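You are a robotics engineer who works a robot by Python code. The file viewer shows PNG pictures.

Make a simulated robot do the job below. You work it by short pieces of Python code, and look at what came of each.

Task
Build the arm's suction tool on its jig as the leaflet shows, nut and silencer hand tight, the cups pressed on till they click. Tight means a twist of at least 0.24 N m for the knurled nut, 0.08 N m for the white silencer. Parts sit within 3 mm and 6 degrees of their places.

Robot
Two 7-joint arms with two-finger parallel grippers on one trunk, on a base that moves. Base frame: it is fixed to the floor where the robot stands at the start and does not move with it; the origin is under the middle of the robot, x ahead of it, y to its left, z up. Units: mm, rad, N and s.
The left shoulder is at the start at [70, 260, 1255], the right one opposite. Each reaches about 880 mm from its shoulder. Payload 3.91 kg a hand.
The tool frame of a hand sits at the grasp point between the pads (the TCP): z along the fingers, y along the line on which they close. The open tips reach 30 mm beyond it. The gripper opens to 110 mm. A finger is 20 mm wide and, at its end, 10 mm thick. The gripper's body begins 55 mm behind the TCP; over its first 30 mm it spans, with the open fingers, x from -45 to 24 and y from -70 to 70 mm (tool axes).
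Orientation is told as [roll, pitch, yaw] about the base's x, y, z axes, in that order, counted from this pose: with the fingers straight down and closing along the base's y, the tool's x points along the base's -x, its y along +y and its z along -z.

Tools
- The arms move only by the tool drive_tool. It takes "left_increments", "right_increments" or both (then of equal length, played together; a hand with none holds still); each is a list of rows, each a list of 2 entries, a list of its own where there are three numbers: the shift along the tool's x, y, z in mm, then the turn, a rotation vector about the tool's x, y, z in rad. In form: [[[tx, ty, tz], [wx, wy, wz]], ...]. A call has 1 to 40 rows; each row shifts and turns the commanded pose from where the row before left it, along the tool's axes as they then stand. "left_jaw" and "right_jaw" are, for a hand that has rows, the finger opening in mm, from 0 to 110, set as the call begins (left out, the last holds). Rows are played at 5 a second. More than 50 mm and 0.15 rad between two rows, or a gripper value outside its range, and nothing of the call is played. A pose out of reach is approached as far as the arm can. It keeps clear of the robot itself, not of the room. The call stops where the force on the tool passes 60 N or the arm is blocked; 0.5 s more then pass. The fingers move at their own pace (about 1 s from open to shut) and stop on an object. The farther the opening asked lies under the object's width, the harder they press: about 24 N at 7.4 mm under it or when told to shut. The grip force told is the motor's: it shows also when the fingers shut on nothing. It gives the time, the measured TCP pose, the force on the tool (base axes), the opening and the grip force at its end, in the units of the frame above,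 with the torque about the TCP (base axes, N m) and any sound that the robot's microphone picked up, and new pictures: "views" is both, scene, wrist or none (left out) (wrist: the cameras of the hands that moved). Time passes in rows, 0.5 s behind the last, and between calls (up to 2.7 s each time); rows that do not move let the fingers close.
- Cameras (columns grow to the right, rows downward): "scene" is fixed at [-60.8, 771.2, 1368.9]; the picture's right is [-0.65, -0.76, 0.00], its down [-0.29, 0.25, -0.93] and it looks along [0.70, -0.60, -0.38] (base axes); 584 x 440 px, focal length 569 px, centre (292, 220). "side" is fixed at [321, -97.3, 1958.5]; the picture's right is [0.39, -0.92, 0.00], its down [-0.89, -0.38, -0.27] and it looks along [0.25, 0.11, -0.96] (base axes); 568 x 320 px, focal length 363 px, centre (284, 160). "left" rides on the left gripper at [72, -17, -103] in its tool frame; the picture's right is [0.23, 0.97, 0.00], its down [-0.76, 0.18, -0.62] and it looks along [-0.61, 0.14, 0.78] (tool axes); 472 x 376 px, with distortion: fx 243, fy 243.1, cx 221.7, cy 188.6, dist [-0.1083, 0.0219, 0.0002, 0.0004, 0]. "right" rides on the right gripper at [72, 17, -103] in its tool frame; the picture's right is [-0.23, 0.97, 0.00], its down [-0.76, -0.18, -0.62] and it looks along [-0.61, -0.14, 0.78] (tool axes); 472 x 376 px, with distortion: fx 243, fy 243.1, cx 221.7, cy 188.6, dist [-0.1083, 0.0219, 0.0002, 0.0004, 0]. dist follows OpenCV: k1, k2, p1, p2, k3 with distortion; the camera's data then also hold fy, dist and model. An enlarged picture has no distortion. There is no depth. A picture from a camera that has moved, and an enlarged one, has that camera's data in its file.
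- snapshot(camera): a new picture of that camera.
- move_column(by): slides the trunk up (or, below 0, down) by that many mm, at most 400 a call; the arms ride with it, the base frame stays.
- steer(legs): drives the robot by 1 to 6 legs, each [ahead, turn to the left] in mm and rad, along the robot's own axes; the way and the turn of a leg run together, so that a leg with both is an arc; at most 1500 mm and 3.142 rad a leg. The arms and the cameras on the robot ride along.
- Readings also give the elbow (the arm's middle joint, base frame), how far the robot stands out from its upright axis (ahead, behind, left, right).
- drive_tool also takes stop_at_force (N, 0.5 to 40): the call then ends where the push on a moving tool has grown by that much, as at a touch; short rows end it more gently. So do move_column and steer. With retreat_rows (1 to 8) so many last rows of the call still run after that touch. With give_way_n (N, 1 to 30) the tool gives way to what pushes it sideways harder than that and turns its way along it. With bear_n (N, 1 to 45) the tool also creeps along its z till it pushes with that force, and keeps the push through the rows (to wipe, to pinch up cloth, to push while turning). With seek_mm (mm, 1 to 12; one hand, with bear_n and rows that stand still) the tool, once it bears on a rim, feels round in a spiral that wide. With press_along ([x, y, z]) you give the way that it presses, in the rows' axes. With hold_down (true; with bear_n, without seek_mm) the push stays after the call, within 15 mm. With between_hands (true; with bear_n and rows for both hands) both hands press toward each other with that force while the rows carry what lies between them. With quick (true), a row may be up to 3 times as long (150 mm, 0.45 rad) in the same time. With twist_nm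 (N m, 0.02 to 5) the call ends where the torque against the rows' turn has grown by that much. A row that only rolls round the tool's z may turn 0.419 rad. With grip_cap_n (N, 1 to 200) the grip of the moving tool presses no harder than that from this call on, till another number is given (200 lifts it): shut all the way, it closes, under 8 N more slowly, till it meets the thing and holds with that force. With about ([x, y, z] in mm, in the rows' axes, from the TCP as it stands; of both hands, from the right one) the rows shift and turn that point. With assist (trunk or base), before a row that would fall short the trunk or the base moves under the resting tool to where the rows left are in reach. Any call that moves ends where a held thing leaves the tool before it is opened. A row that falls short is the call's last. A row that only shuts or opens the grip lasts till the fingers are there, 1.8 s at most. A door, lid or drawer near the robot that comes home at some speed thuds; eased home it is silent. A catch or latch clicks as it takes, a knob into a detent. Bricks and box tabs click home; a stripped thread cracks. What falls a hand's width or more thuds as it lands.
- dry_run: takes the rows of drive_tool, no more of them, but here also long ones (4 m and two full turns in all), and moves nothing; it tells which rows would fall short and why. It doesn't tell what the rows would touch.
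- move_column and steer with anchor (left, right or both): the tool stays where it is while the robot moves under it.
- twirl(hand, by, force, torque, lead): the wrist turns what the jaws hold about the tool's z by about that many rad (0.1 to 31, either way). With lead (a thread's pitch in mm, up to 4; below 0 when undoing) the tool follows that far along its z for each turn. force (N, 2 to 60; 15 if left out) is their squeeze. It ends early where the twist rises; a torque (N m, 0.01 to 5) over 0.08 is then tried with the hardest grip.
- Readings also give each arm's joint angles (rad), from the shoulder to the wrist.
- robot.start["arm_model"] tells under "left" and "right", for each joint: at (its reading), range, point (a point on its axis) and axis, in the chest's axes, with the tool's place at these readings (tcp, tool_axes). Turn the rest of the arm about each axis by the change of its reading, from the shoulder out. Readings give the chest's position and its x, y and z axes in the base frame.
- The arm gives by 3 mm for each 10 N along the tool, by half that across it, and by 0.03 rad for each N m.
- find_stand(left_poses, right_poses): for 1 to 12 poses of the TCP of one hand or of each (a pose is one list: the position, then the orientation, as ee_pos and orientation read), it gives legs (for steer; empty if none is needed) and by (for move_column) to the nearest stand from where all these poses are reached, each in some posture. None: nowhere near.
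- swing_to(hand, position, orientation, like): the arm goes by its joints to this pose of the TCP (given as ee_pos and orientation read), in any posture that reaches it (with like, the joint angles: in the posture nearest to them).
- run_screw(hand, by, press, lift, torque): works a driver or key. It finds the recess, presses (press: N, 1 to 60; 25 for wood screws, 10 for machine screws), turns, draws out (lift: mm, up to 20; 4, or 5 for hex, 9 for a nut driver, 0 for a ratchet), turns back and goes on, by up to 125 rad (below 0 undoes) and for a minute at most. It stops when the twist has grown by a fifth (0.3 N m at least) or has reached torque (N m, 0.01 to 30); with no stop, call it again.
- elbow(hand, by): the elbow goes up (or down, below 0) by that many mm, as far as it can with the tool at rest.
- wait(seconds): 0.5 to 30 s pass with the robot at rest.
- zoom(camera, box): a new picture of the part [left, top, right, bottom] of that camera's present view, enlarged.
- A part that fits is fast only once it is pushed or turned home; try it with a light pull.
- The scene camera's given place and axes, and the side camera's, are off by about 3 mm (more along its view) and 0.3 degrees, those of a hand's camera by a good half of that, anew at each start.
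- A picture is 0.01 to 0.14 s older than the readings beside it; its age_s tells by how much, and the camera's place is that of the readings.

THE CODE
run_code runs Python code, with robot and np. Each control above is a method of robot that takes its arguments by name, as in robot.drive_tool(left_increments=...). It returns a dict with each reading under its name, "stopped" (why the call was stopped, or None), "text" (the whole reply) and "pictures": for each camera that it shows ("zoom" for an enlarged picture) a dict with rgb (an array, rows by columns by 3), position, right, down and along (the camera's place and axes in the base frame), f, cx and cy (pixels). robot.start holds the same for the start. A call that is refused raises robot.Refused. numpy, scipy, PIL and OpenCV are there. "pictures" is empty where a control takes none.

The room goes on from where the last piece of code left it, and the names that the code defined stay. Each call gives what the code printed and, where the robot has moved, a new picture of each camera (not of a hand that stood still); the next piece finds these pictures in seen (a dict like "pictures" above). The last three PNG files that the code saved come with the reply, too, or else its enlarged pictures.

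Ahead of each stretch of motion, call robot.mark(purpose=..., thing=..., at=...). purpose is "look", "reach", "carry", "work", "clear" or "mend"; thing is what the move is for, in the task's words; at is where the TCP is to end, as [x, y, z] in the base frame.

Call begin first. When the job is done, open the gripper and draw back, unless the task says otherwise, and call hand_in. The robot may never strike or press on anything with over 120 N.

Request:
begin()

```text
The code runs in /workdir/runs/start0.
time: 0.0
left_ee_pos: [310.6, 59.7, 1229.8]
left_orientation: [0.001, -0.001, 0.001]
left_wrist_force: [0.6, 0.0, -0.7]
left_torque: [0.01, 0.01, -0.01]
left_finger_gap: 109.9
left_grasp_force: 0.0
left_joint angles: [2.203, 0.19, -1.297, 2.253, -1.421, 0.716, -2.503]
left_elbow: [368.3, 305.1, 1481.6]
right_ee_pos: [415.2, -324.7, 1182.0]
right_orientation: [0.003, 0.001, -0.002]
right_wrist_force: [0.3, 0.8, -0.2]
right_torque: [-0.02, 0.01, 0.02]
right_finger_gap: 109.9
right_grasp_force: 0.0
right_joint angles: [2.368, 0.834, -1.965, 2.18, -1.459, 0.55, 2.843]
right_elbow: [268.3, -522.2, 1444.9]
trunk travel left (down, up): [-765.0, 175.0]
robot x, y, heading: [1.6, 2.0, -0.0]
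stands out: [466.0, 284.0, 379.0, 597.0]
chest position: [0.1, -0.3, 1255.0]
chest axes: [[1.0, 0.0, -0.0001], [0.0, 1.0, 0.0001], [0.0001, -0.0001, 1.0]]
at 0 s; pictures: scene, right, left, side
```

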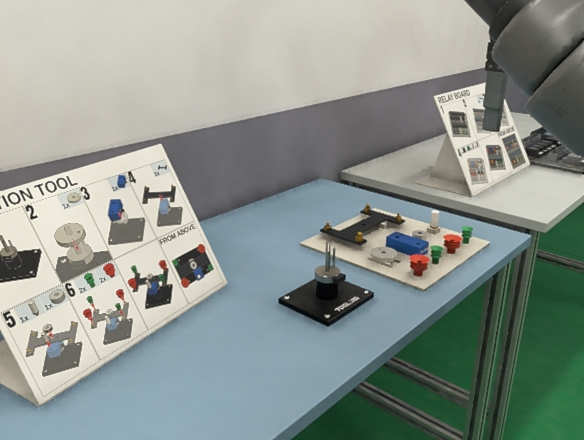

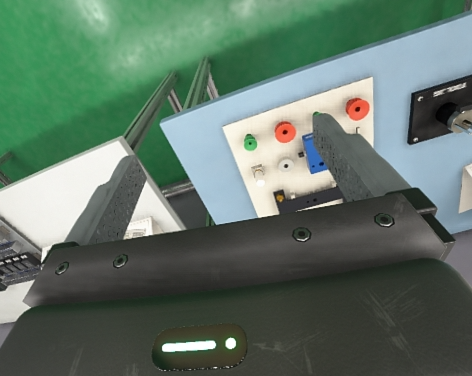

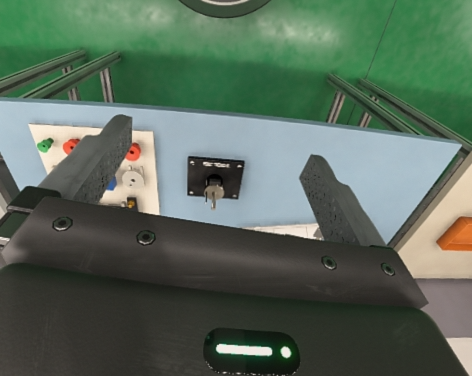

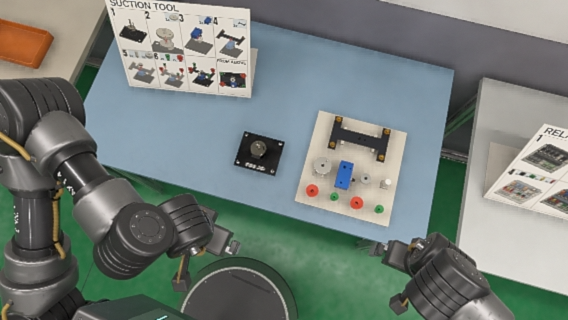

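```python
from PIL import Image
import cv2, json
def save(p,name,scale=1):
    im=Image.fromarray(p['rgb'] if isinstance(p,dict) else p)
    if scale!=1: im=im.resize((int(im.width*scale),int(im.height*scale)),Image.LANCZOS)
    im.save(name)
def Z(cam,box,name=None,scale=1):
    r=robot.zoom(camera=cam,box=box)
    p=r['pictures']['zoom']
    if name: save(p,name,scale)
    return p
p=Z('scene',[0,140,240,410],'a.png',2)
print(p['rgb'].shape,{k:v for k,v in p.items() if k!='rgb'})
p=Z('side',[100,0,260,100],'b.png',2)
print(p['rgb'].shape)
p=Z('scene',[270,190,500,340],'c.png',2)
print(robot.start.keys())
print(robot.start['arm_model'])
```

```text
(440, 584, 3) {'position': array([ -60.8,  771.2, 1368.9]), 'right': array([-0.6521, -0.7581,  0.    ]), 'down': array([-0.2858,  0.2459, -0.9262]), 'along': array([ 0.7022, -0.604 , -0.377 ]), 'f': 927.9, 'cx': 475.9, 'cy': 130.4, 'age_s': 0.1}
(320, 568, 3)
dict_keys(['stopped', 'text', 'time', 'left_ee_pos', 'left_orientation', 'left_wrist_force', 'left_torque', 'left_finger_gap', 'left_grasp_force', 'left_joint angles', 'left_elbow', 'right_ee_pos', 'right_orientation', 'right_wrist_force', 'right_torque', 'right_finger_gap', 'right_grasp_force', 'right_joint angles', 'right_elbow', 'trunk travel left (down, up)', 'robot x, y, heading', 'stands out', 'chest position', 'chest axes', 'pictures', 'arm_model'])
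{'left': {'at': [2.20261, 0.18937, -1.29678, 2.2527, -1.42, 0.71471, -2.5028], 'range': [[-1.15192, 2.96706], [-0.40143, 2.56563], [-2.56563, 2.56563], [0.03491, 2.51327], [-1.46608, 1.46608], [-2.00713, 2.00713], [-3.00197, 3.00197]], 'point': [[69.8, 188.0, 0.1], [69.8, 260.3, 0.0], [159.8, 281.7, 65.9], [369.2, 302.3, 229.7], [269.7, 90.4, 223.8], [310.5, 60.1, 165.3], [310.5, 60.1, 110.3]], 'axis': [[0.0, -1.0, 0.0001], [-0.5908, 0.0001, 0.8068], [-0.7924, -0.1883, -0.5802], [0.6098, -0.2659, -0.7466], [-0.6066, 0.4496, -0.6556], [0.5958, 0.8031, -0.0005], [0.0001, 0.0006, 1.0]], 'slides': [False, False, False, False, False, False, False], 'tcp': [310.5, 60.0, -24.7], 'tool_axes': [[-1.0, -0.0005, 0.0001], [-0.0005, 1.0, -0.0006], [-0.0001, -0.0006, -1.0]]}, 'right': {'at': [2.36894, 0.83444, -1.96437, 2.17957, -1.45997, 0.5496, 2.84384], 'range': [[-1.15192, 2.96706], [-0.40143, 2.56563], [-2.56563, 2.56563], [0.03491, 2.51327], [-1.46608, 1.46608], [-2.00713, 2.00713], [-3.00197, 3.00197]], 'point': [[69.8, -187.6, 0.1], [69.8, -260.0, 0.1], [123.0, -344.1, 54.7], [270.5, -521.1, 189.0], [376.8, -312.5, 183.7], [415.5, -324.4, 117.5], [415.5, -324.3, 62.5]], 'axis': [[0.0, -1.0, 0.0001], [0.7161, -0.0001, -0.698], [0.4688, -0.7409, 0.481], [-0.463, 0.2577, 0.8481], [0.8147, -0.2531, 0.5217], [0.2957, 0.9553, 0.0016], [-0.0002, 0.0018, -1.0]], 'slides': [False, False, False, False, False, False, False], 'tcp': [415.4, -324.1, -72.5], 'tool_axes': [[-1.0, 0.0025, 0.0002], [0.0025, 1.0, 0.0018], [-0.0002, 0.0018, -1.0]]}}
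at 0 s; pictures: a.png, b.png, c.png
```

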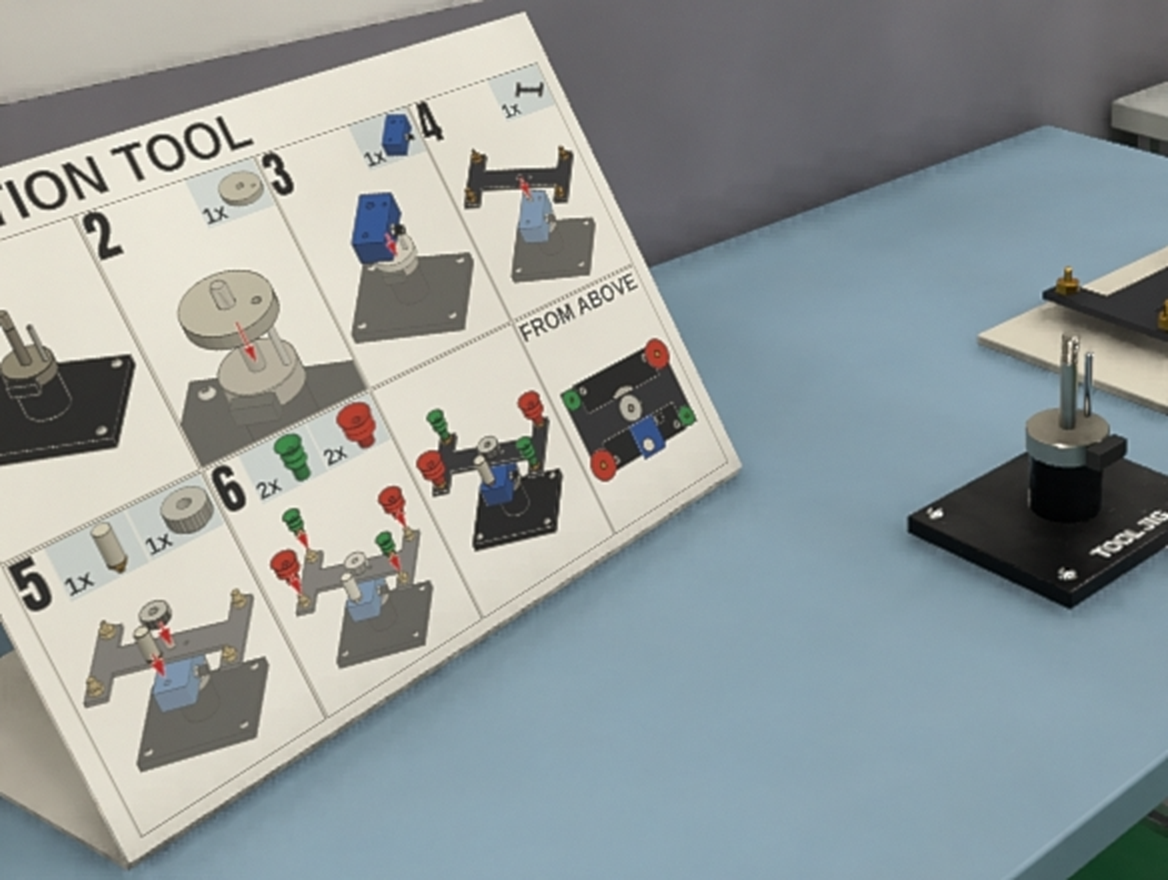

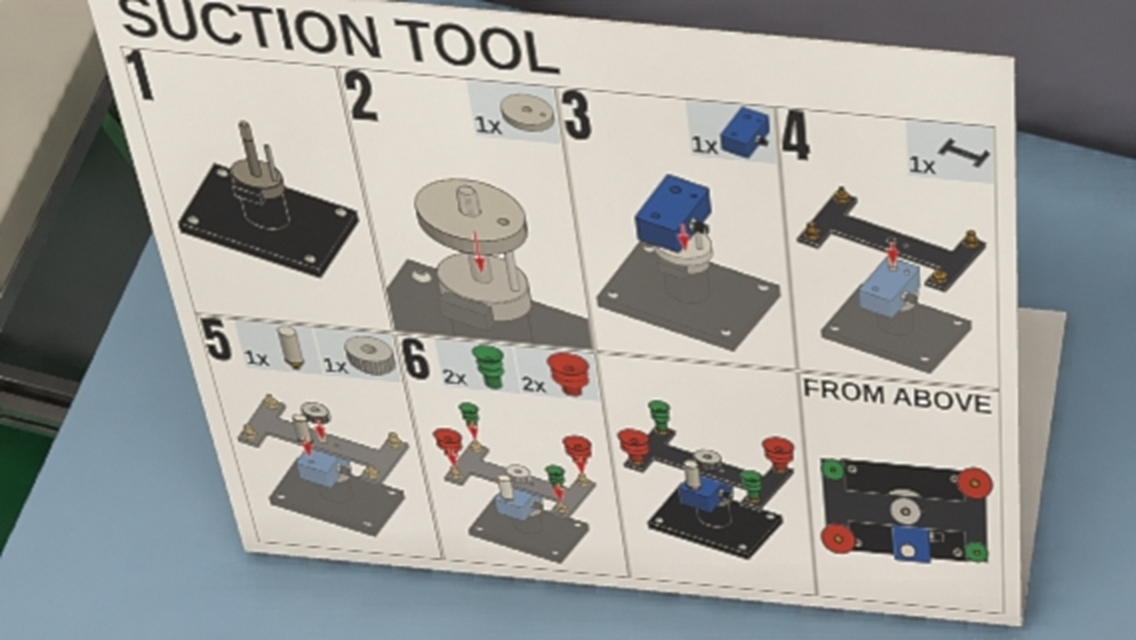

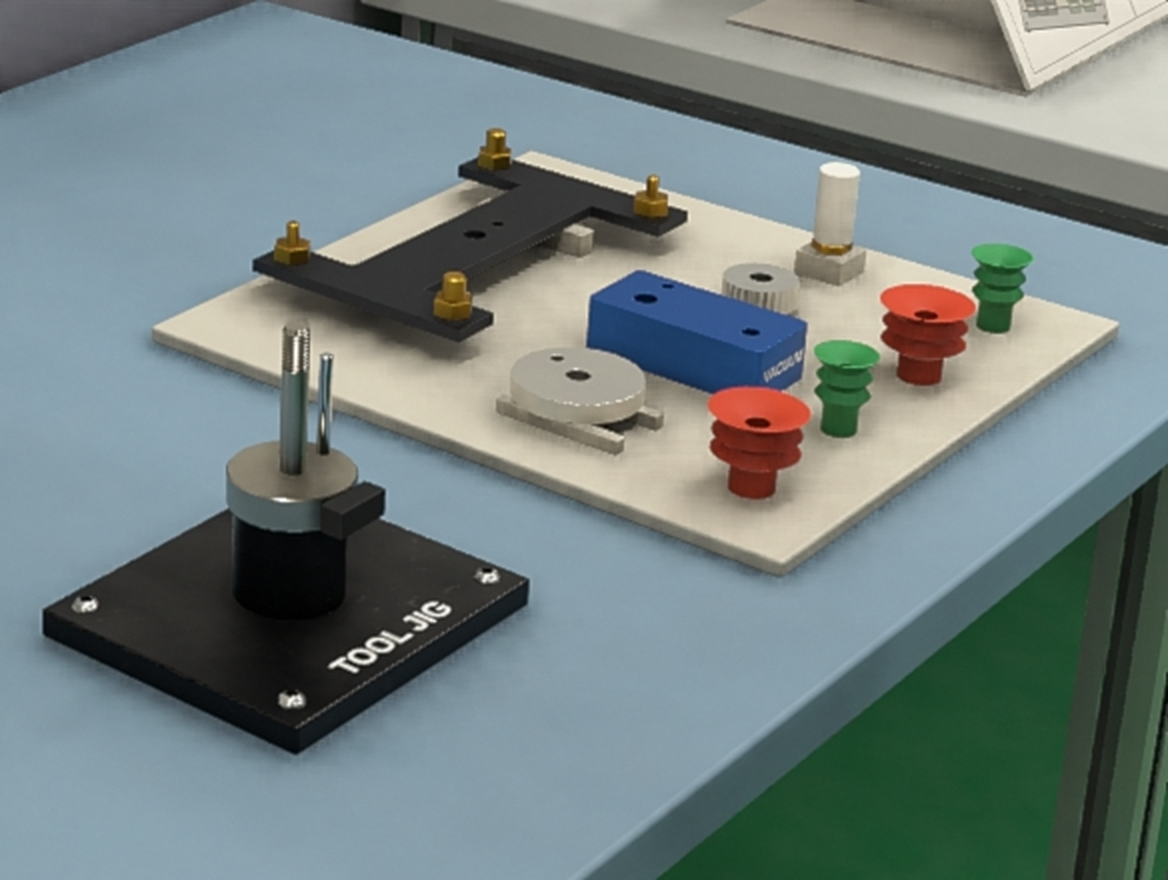

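```python
p=Z('scene',[20,175,130,285],'a.png',2)
p=Z('scene',[100,145,210,255],'b.png',2)
p=Z('scene',[120,220,230,330],'c.png',2)
```

```text
at 0 s; pictures: a.png, b.png, c.png
```

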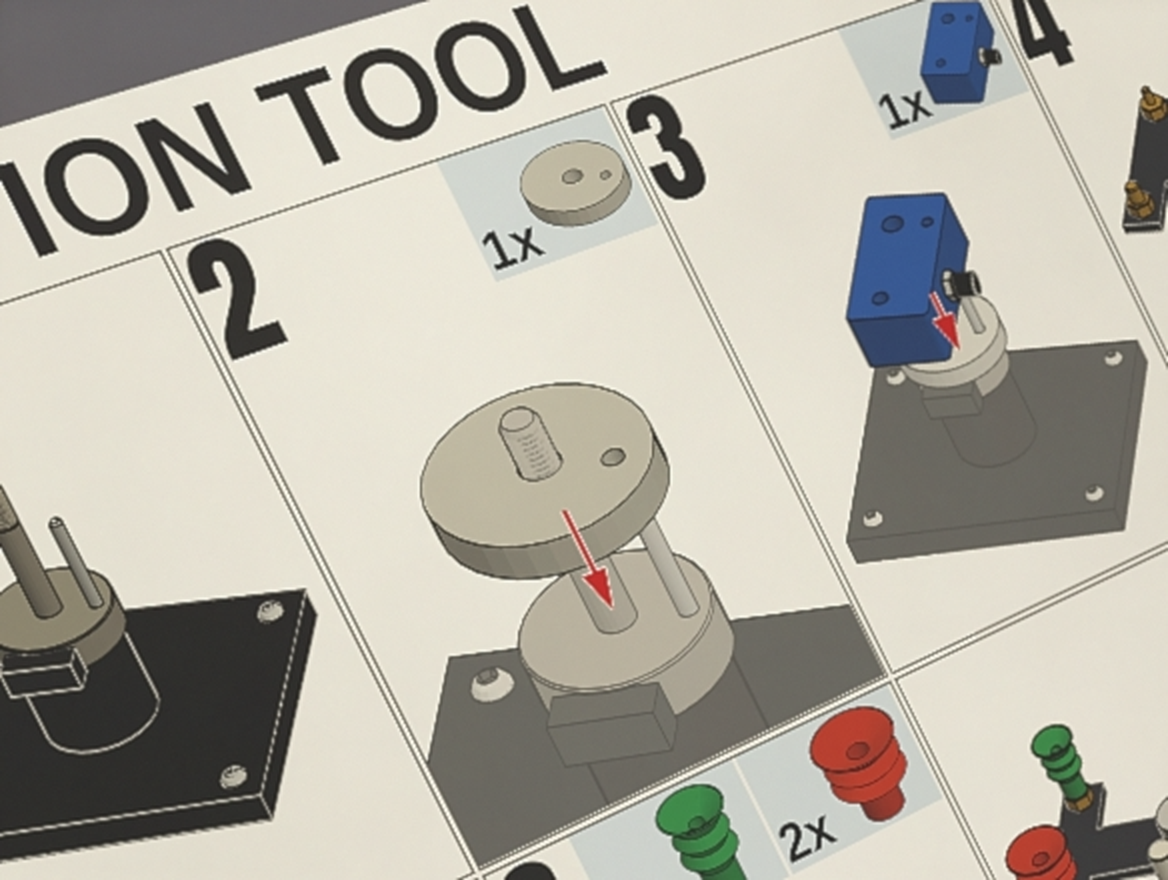

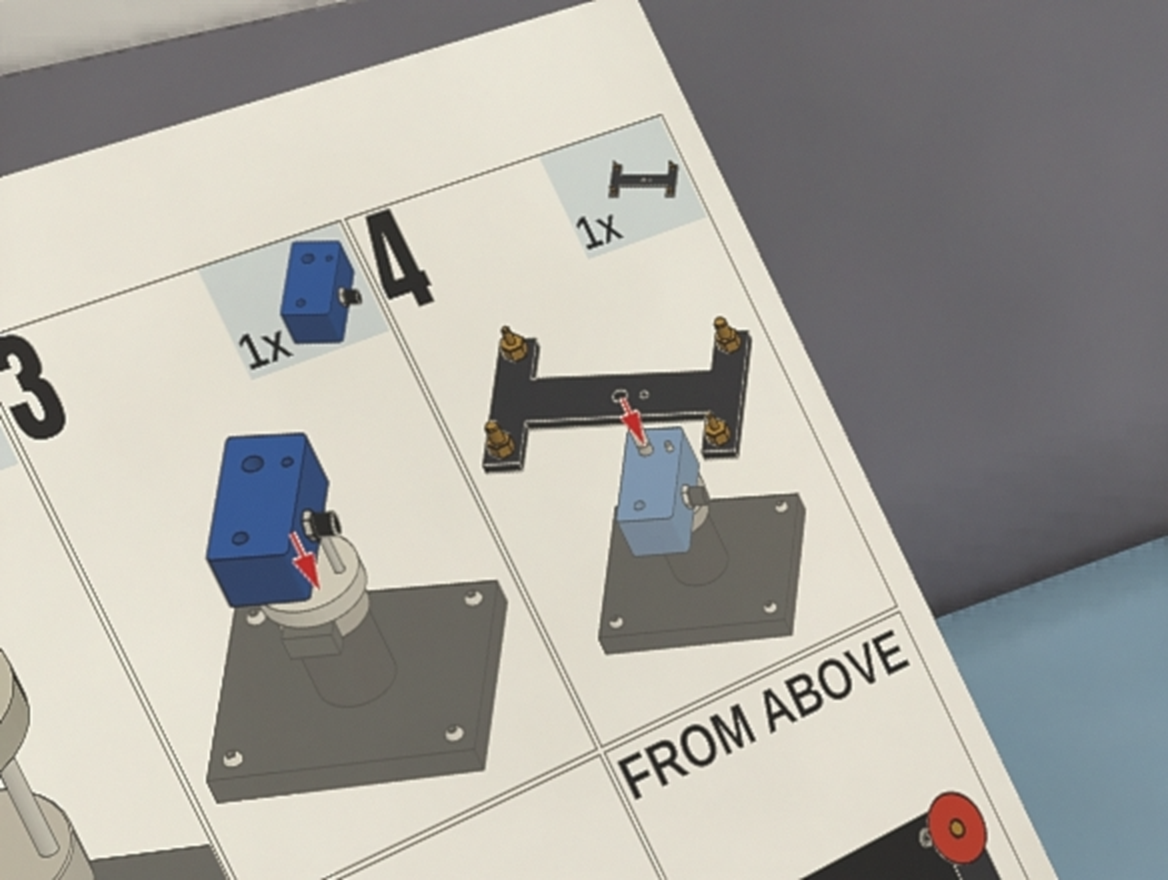

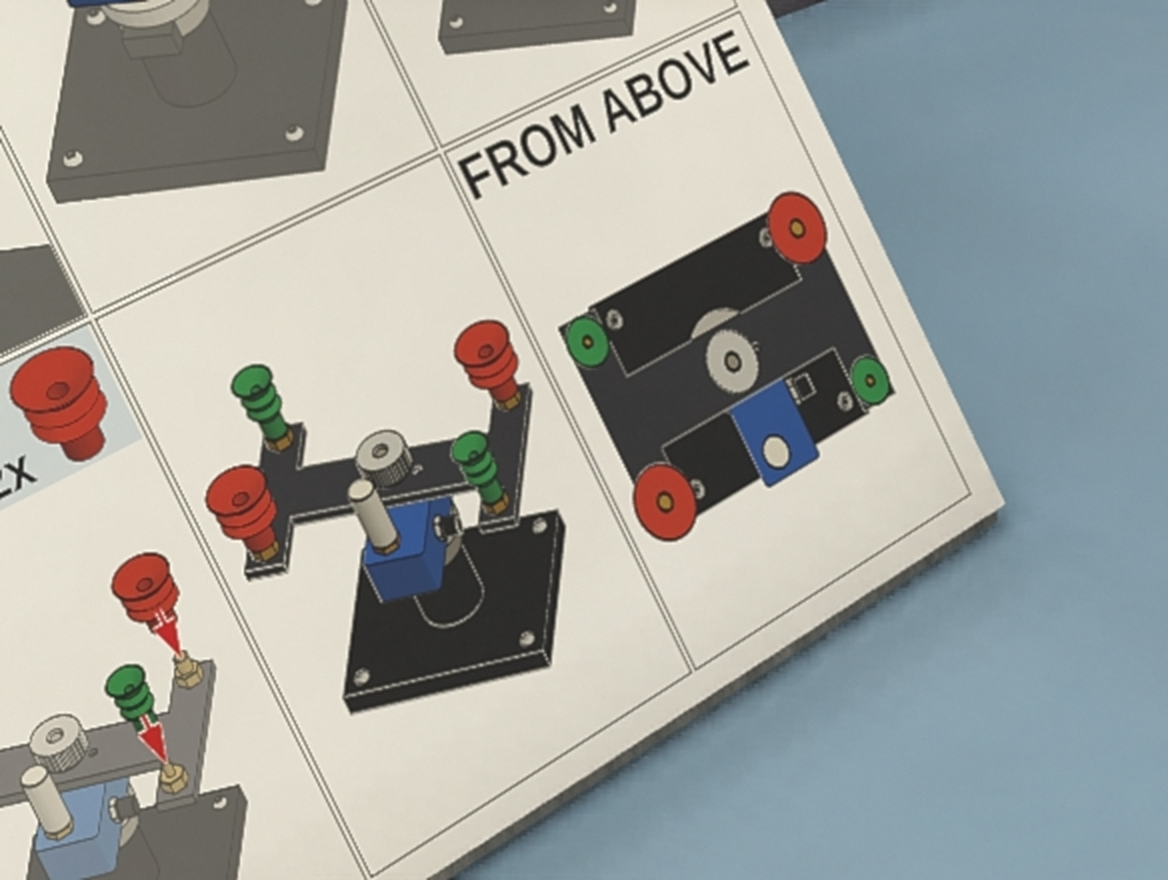

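```python
p=Z('scene',[0,255,160,395],'a.png',2)
p=Z('side',[285,100,415,230],'b.png',2)
p=Z('side',[215,120,310,185],'c.png',2)
```

```text
at 0 s; pictures: a.png, b.png, c.png
```

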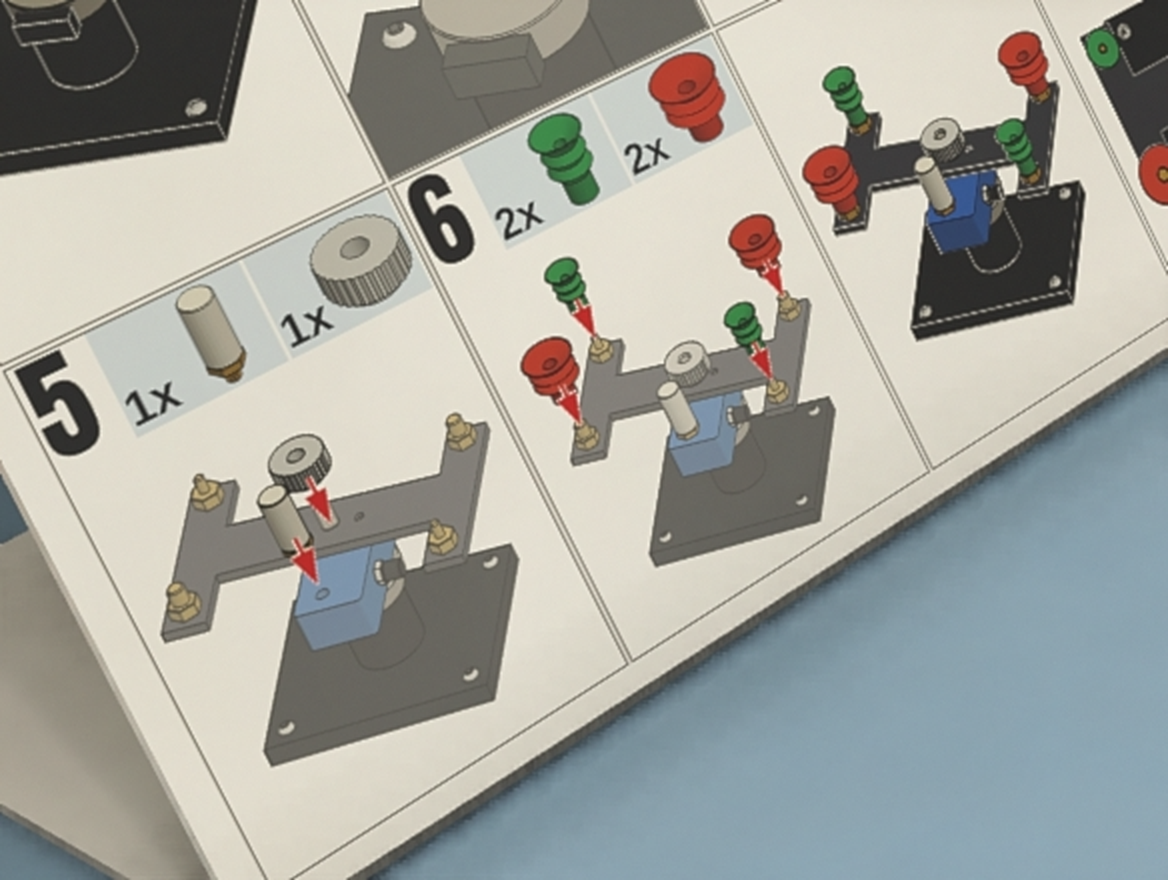

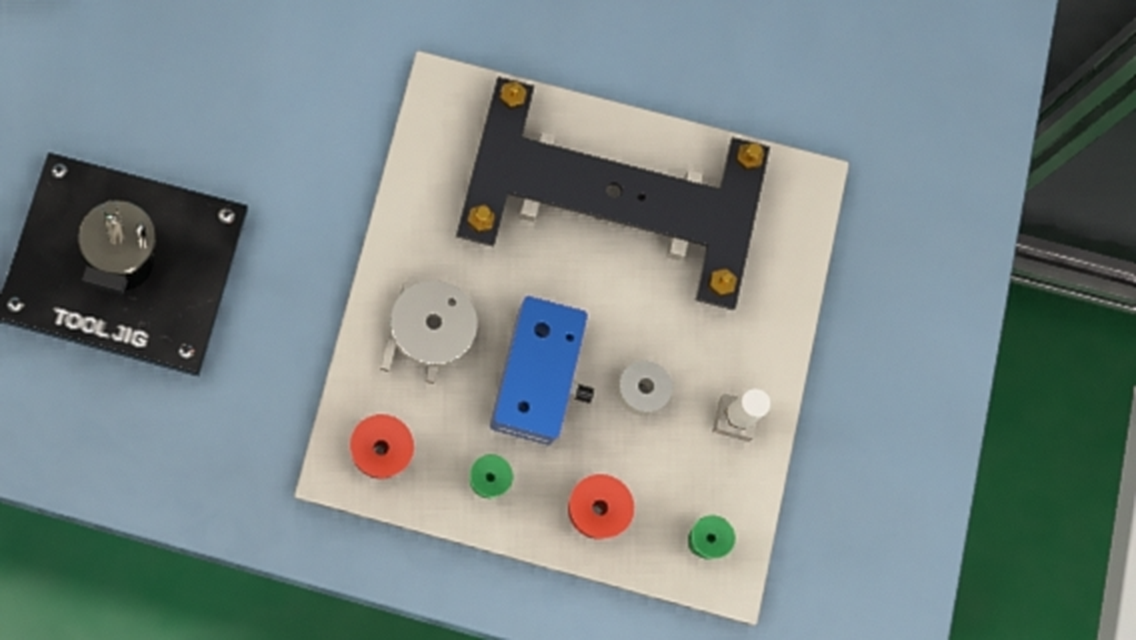

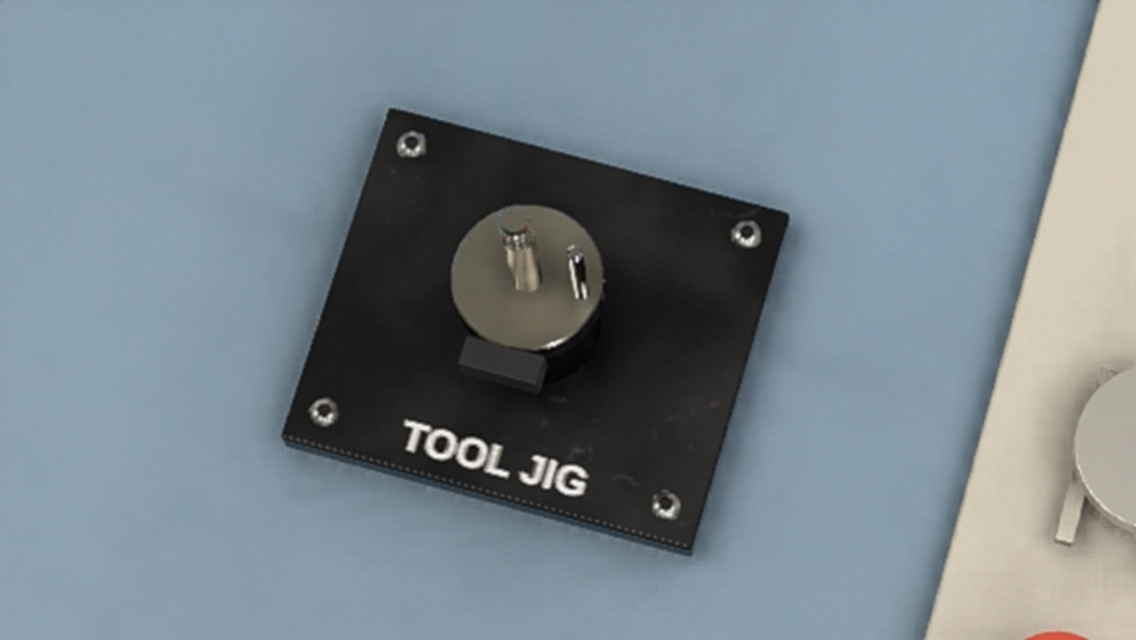

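```python
P={}
def ZZ(key,cam,box,name=None,scale=2):
    p=Z(cam,box,name,scale); p['cam']=cam; P[key]=p
    print(key,p['rgb'].shape,p['f'],p['cx'],p['cy'])
    return p
ZZ('sc_jig','scene',[275,235,385,330],'a.png')
ZZ('l_jig','left',[170,145,260,217],'b.png')
ZZ('r_tray','right',[215,65,385,225],'c.png')
for k in P: print({a:b for a,b in P[k].items() if a!='rgb'})
print({a:b for a,b in robot.start['pictures']['left'].items() if a!='rgb'})
```

```text
sc_jig (440, 584, 3) 2637.2 116.0 -69.5
l_jig (376, 472, 3) 1260.4 271.4 228.2
r_tray (376, 472, 3) 532.0 50.3 292.3
{'position': array([ -60.8,  771.2, 1368.9]), 'right': array([-0.6521, -0.7581,  0.    ]), 'down': array([-0.2858,  0.2459, -0.9262]), 'along': array([ 0.7022, -0.604 , -0.377 ]), 'f': 2637.2, 'cx': 116.0, 'cy': -69.5, 'age_s': 0.1, 'cam': 'scene'}
{'position': array([ 237.8,   43.2, 1334. ]), 'right': array([-2.262e-01,  9.741e-01, -4.000e-04]), 'down': array([0.7626, 0.1773, 0.622 ]), 'along': array([ 0.606 ,  0.1404, -0.783 ]), 'f': 1260.4, 'cx': 271.4, 'cy': 228.2, 'age_s': 0.071, 'cam': 'left'}
{'position': array([ 345. , -307.9, 1284.8]), 'right': array([0.2302, 0.9732, 0.0018]), 'down': array([ 0.7615, -0.1813,  0.6223]), 'along': array([ 0.6059, -0.142 , -0.7828]), 'f': 532.0, 'cx': 50.3, 'cy': 292.3, 'age_s': 0.093, 'cam': 'right'}
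{'position': array([ 237.8,   43.2, 1334. ]), 'right': array([-2.262e-01,  9.741e-01, -4.000e-04]), 'down': array([0.7626, 0.1773, 0.622 ]), 'along': array([ 0.606 ,  0.1404, -0.783 ]), 'f': 243.0, 'cx': 221.7, 'cy': 188.6, 'fy': 243.1, 'dist': array([-0.1083,  0.0219,  0.0002,  0.0004,  0.    ]), 'model': 'radial', 'age_s': 0.071}
at 0 s; pictures: a.png, b.png, c.png
```

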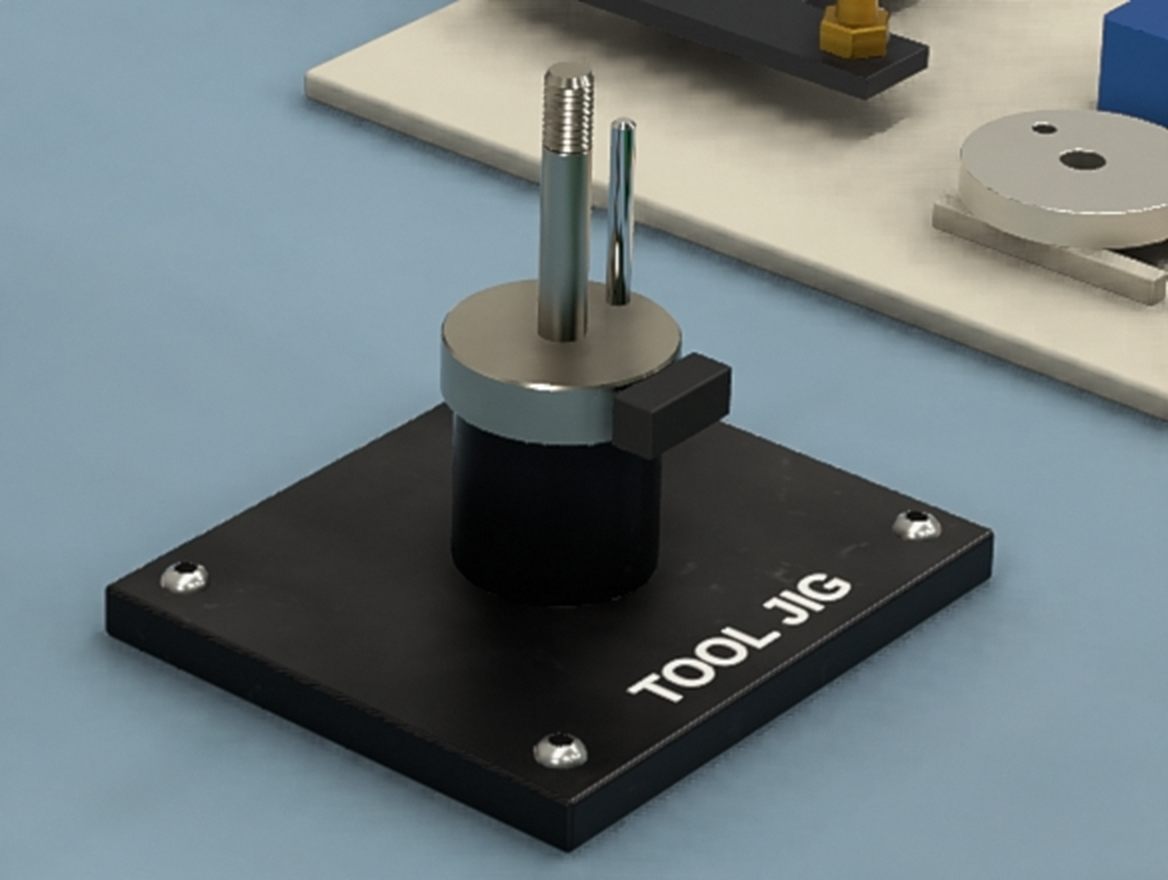

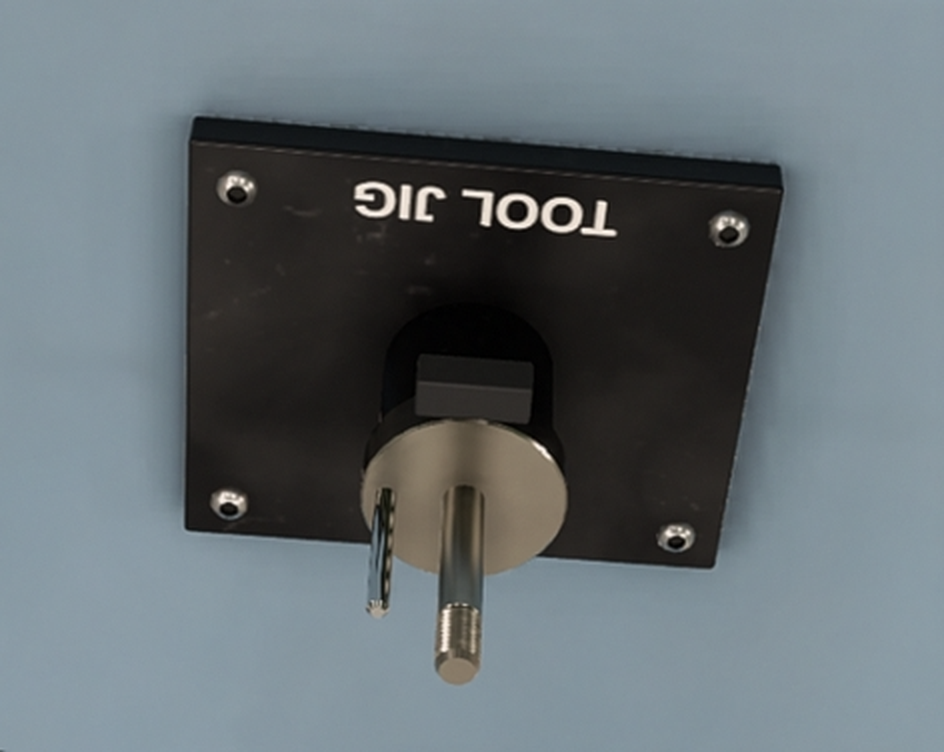

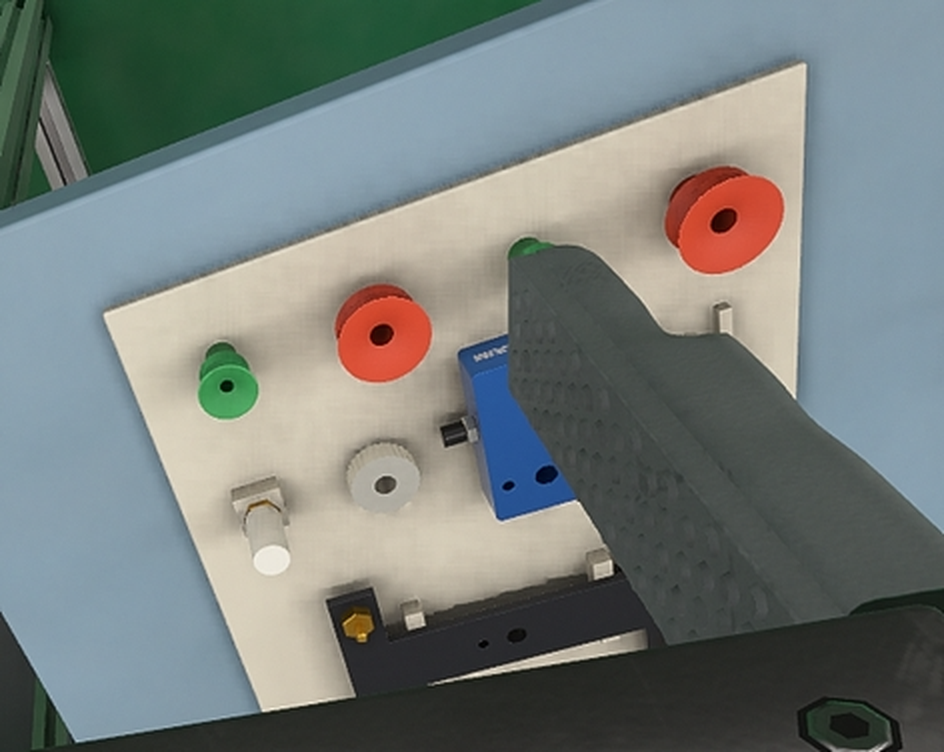

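```python
ZZ('sc_t1','scene',[355,215,452,288],'a.png')
ZZ('sc_t2','scene',[312,190,409,263],'b.png')
ZZ('sc_t3','scene',[400,200,497,273],'c.png')
```

```text
sc_t1 (440, 584, 3) 3428.1 -379.3 30.4
sc_t2 (440, 584, 3) 3428.1 -120.4 180.9
sc_t3 (440, 584, 3) 3428.1 -650.2 120.7
at 0 s; pictures: a.png, b.png, c.png
```

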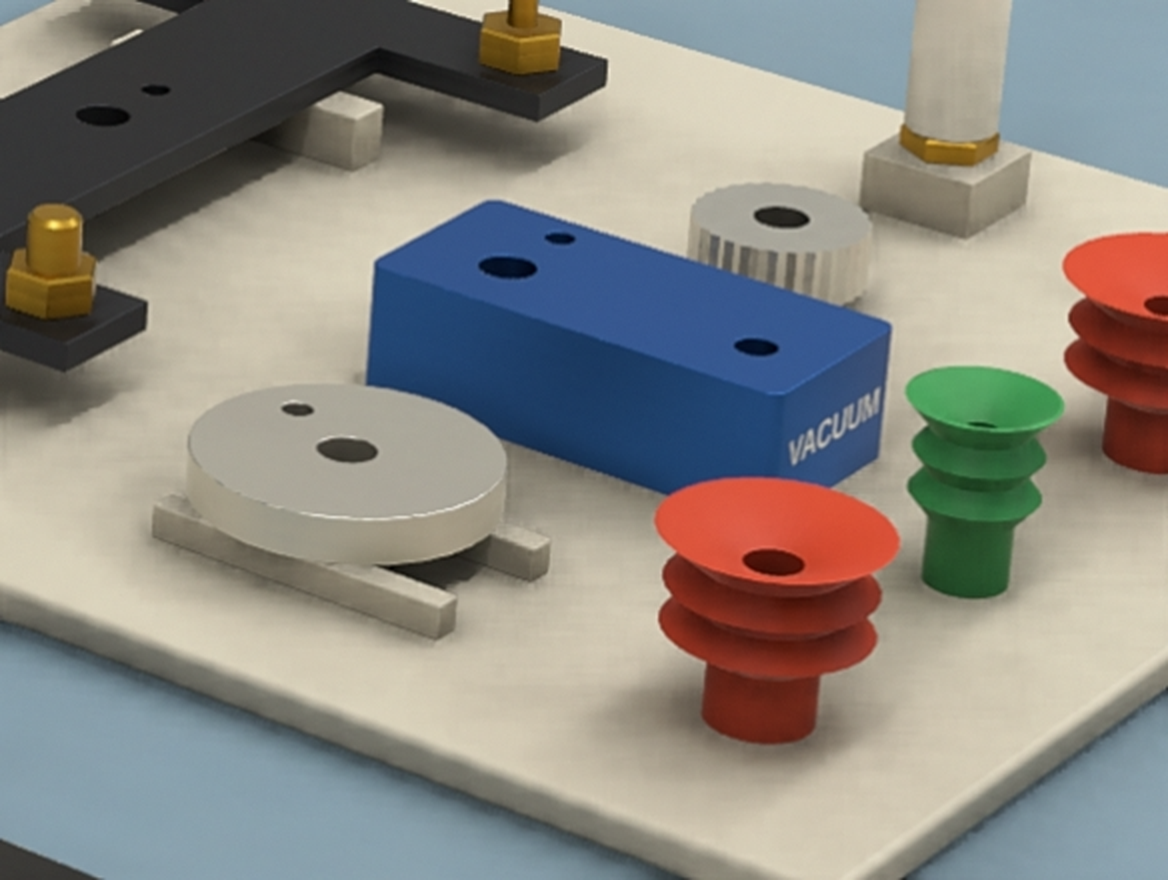

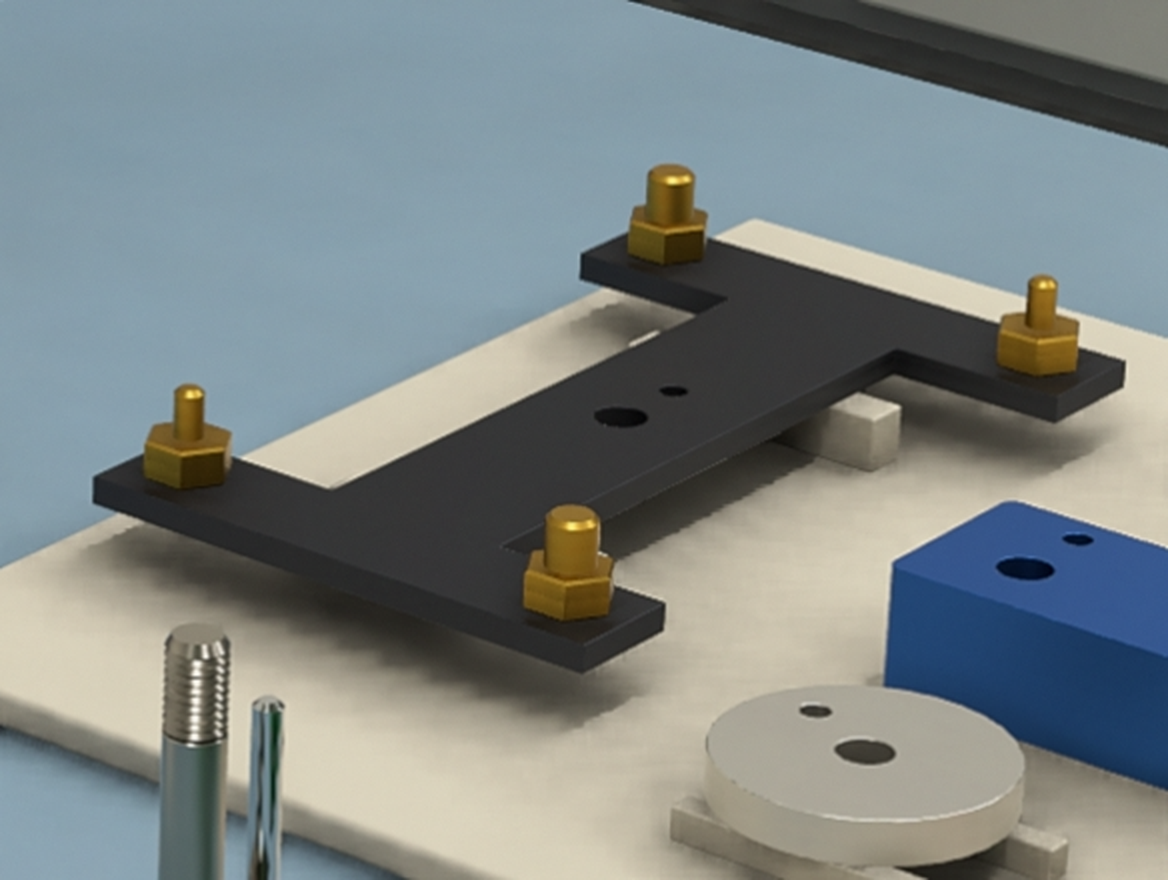

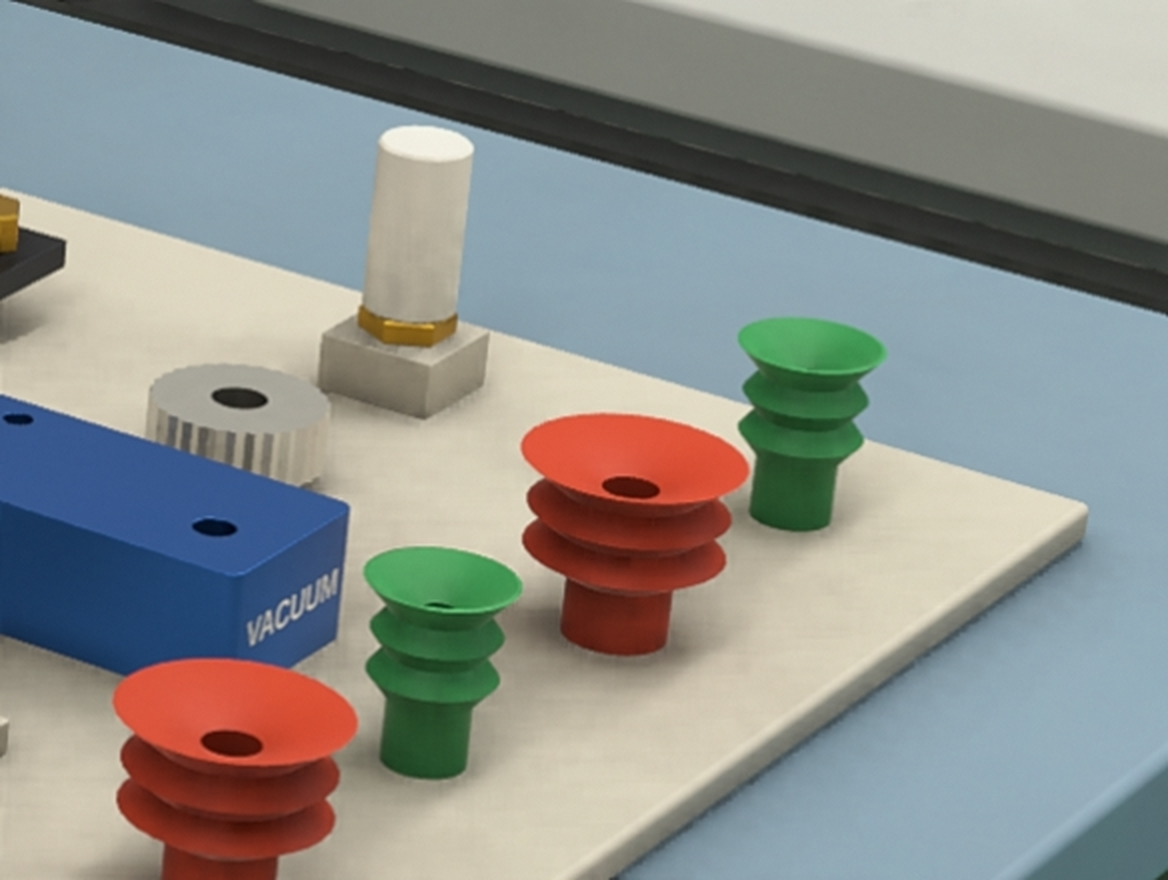

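```python
ZZ('sd_t1','side',[300,152,400,220],'a.png')
ZZ('sd_t2','side',[310,110,405,164],'b.png')
ZZ('sd_jig','side',[212,126,307,180],'c.png')
```

```text
sd_t1 (320, 568, 3) 1707.9 -26.6 37.6
sd_t2 (320, 568, 3) 2150.6 -151.6 296.3
sd_jig (320, 568, 3) 2150.6 429.2 201.5
at 0 s; pictures: a.png, b.png, c.png
```

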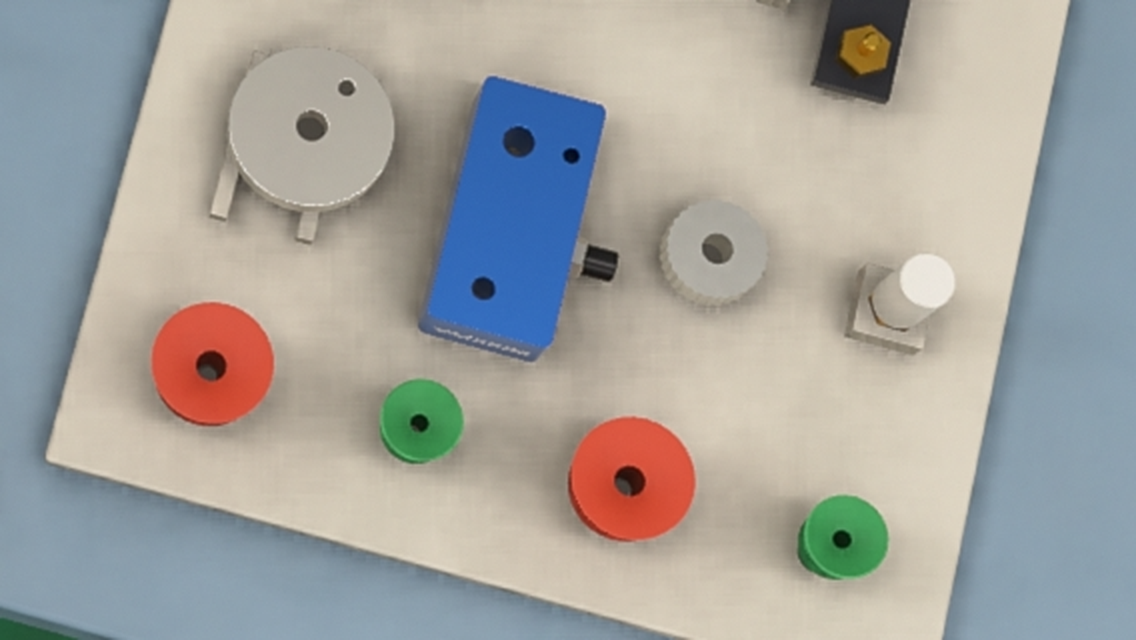

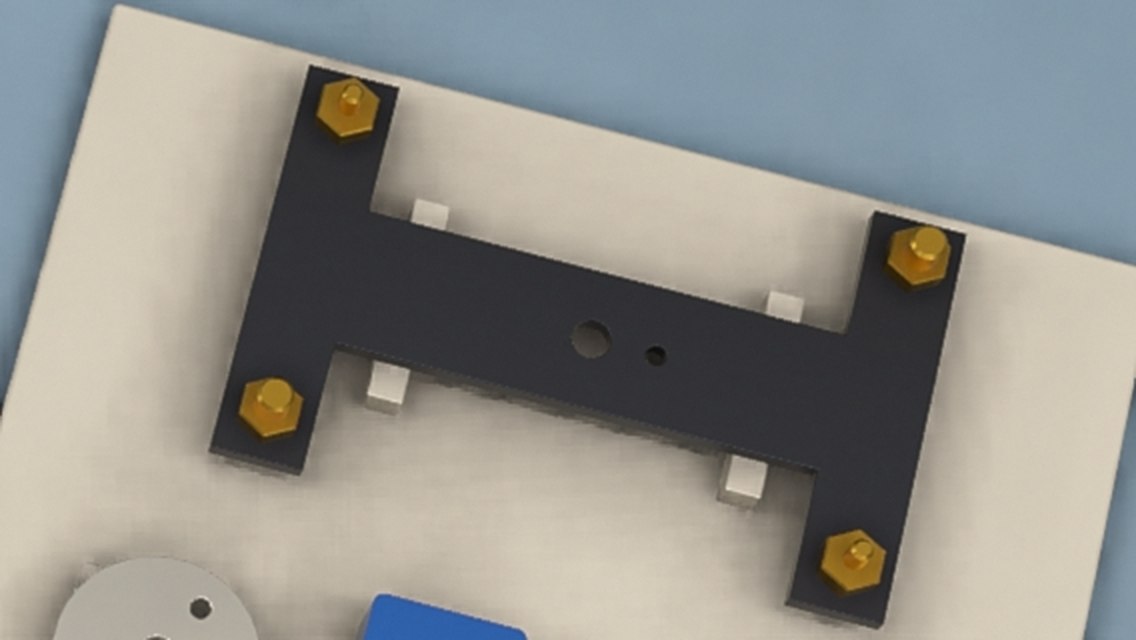

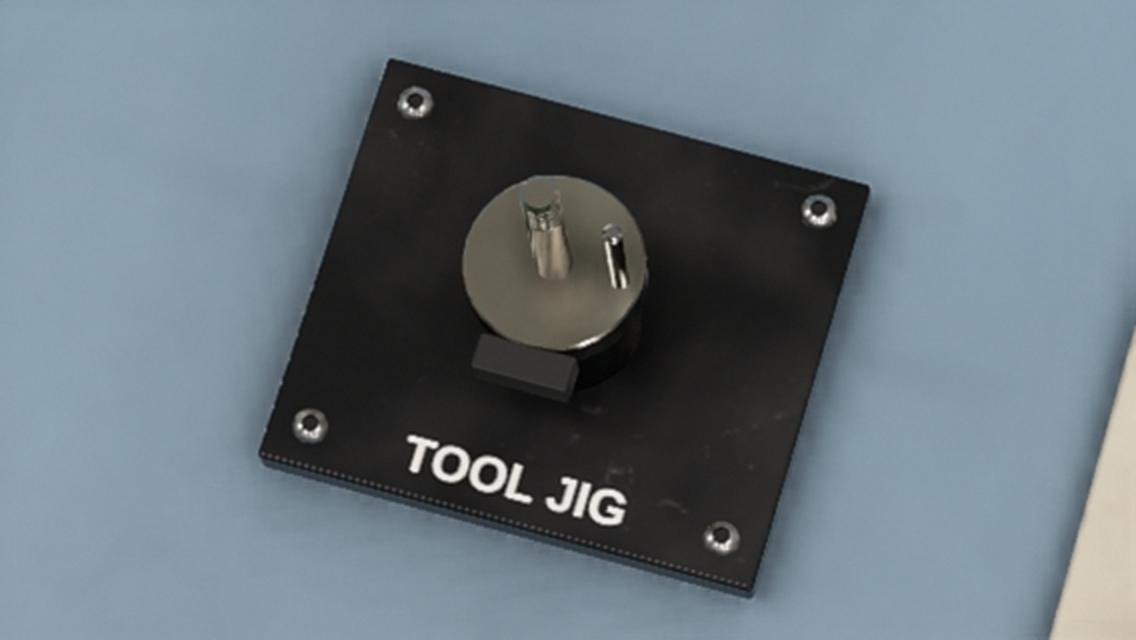

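```python
ZZ('l_t1','left',[85,125,175,215],'a.png')
ZZ('l_t2','left',[20,110,110,190],'b.png')
ZZ('r_jig','right',[392,70,472,155],'c.png')
```

```text
l_t1 (376, 472, 3) 974.8 616.5 266.4
l_t2 (376, 472, 3) 1047.3 957.1 369.8
r_jig (376, 472, 3) 922.5 -634.3 511.1
at 0 s; pictures: a.png, b.png, c.png
```

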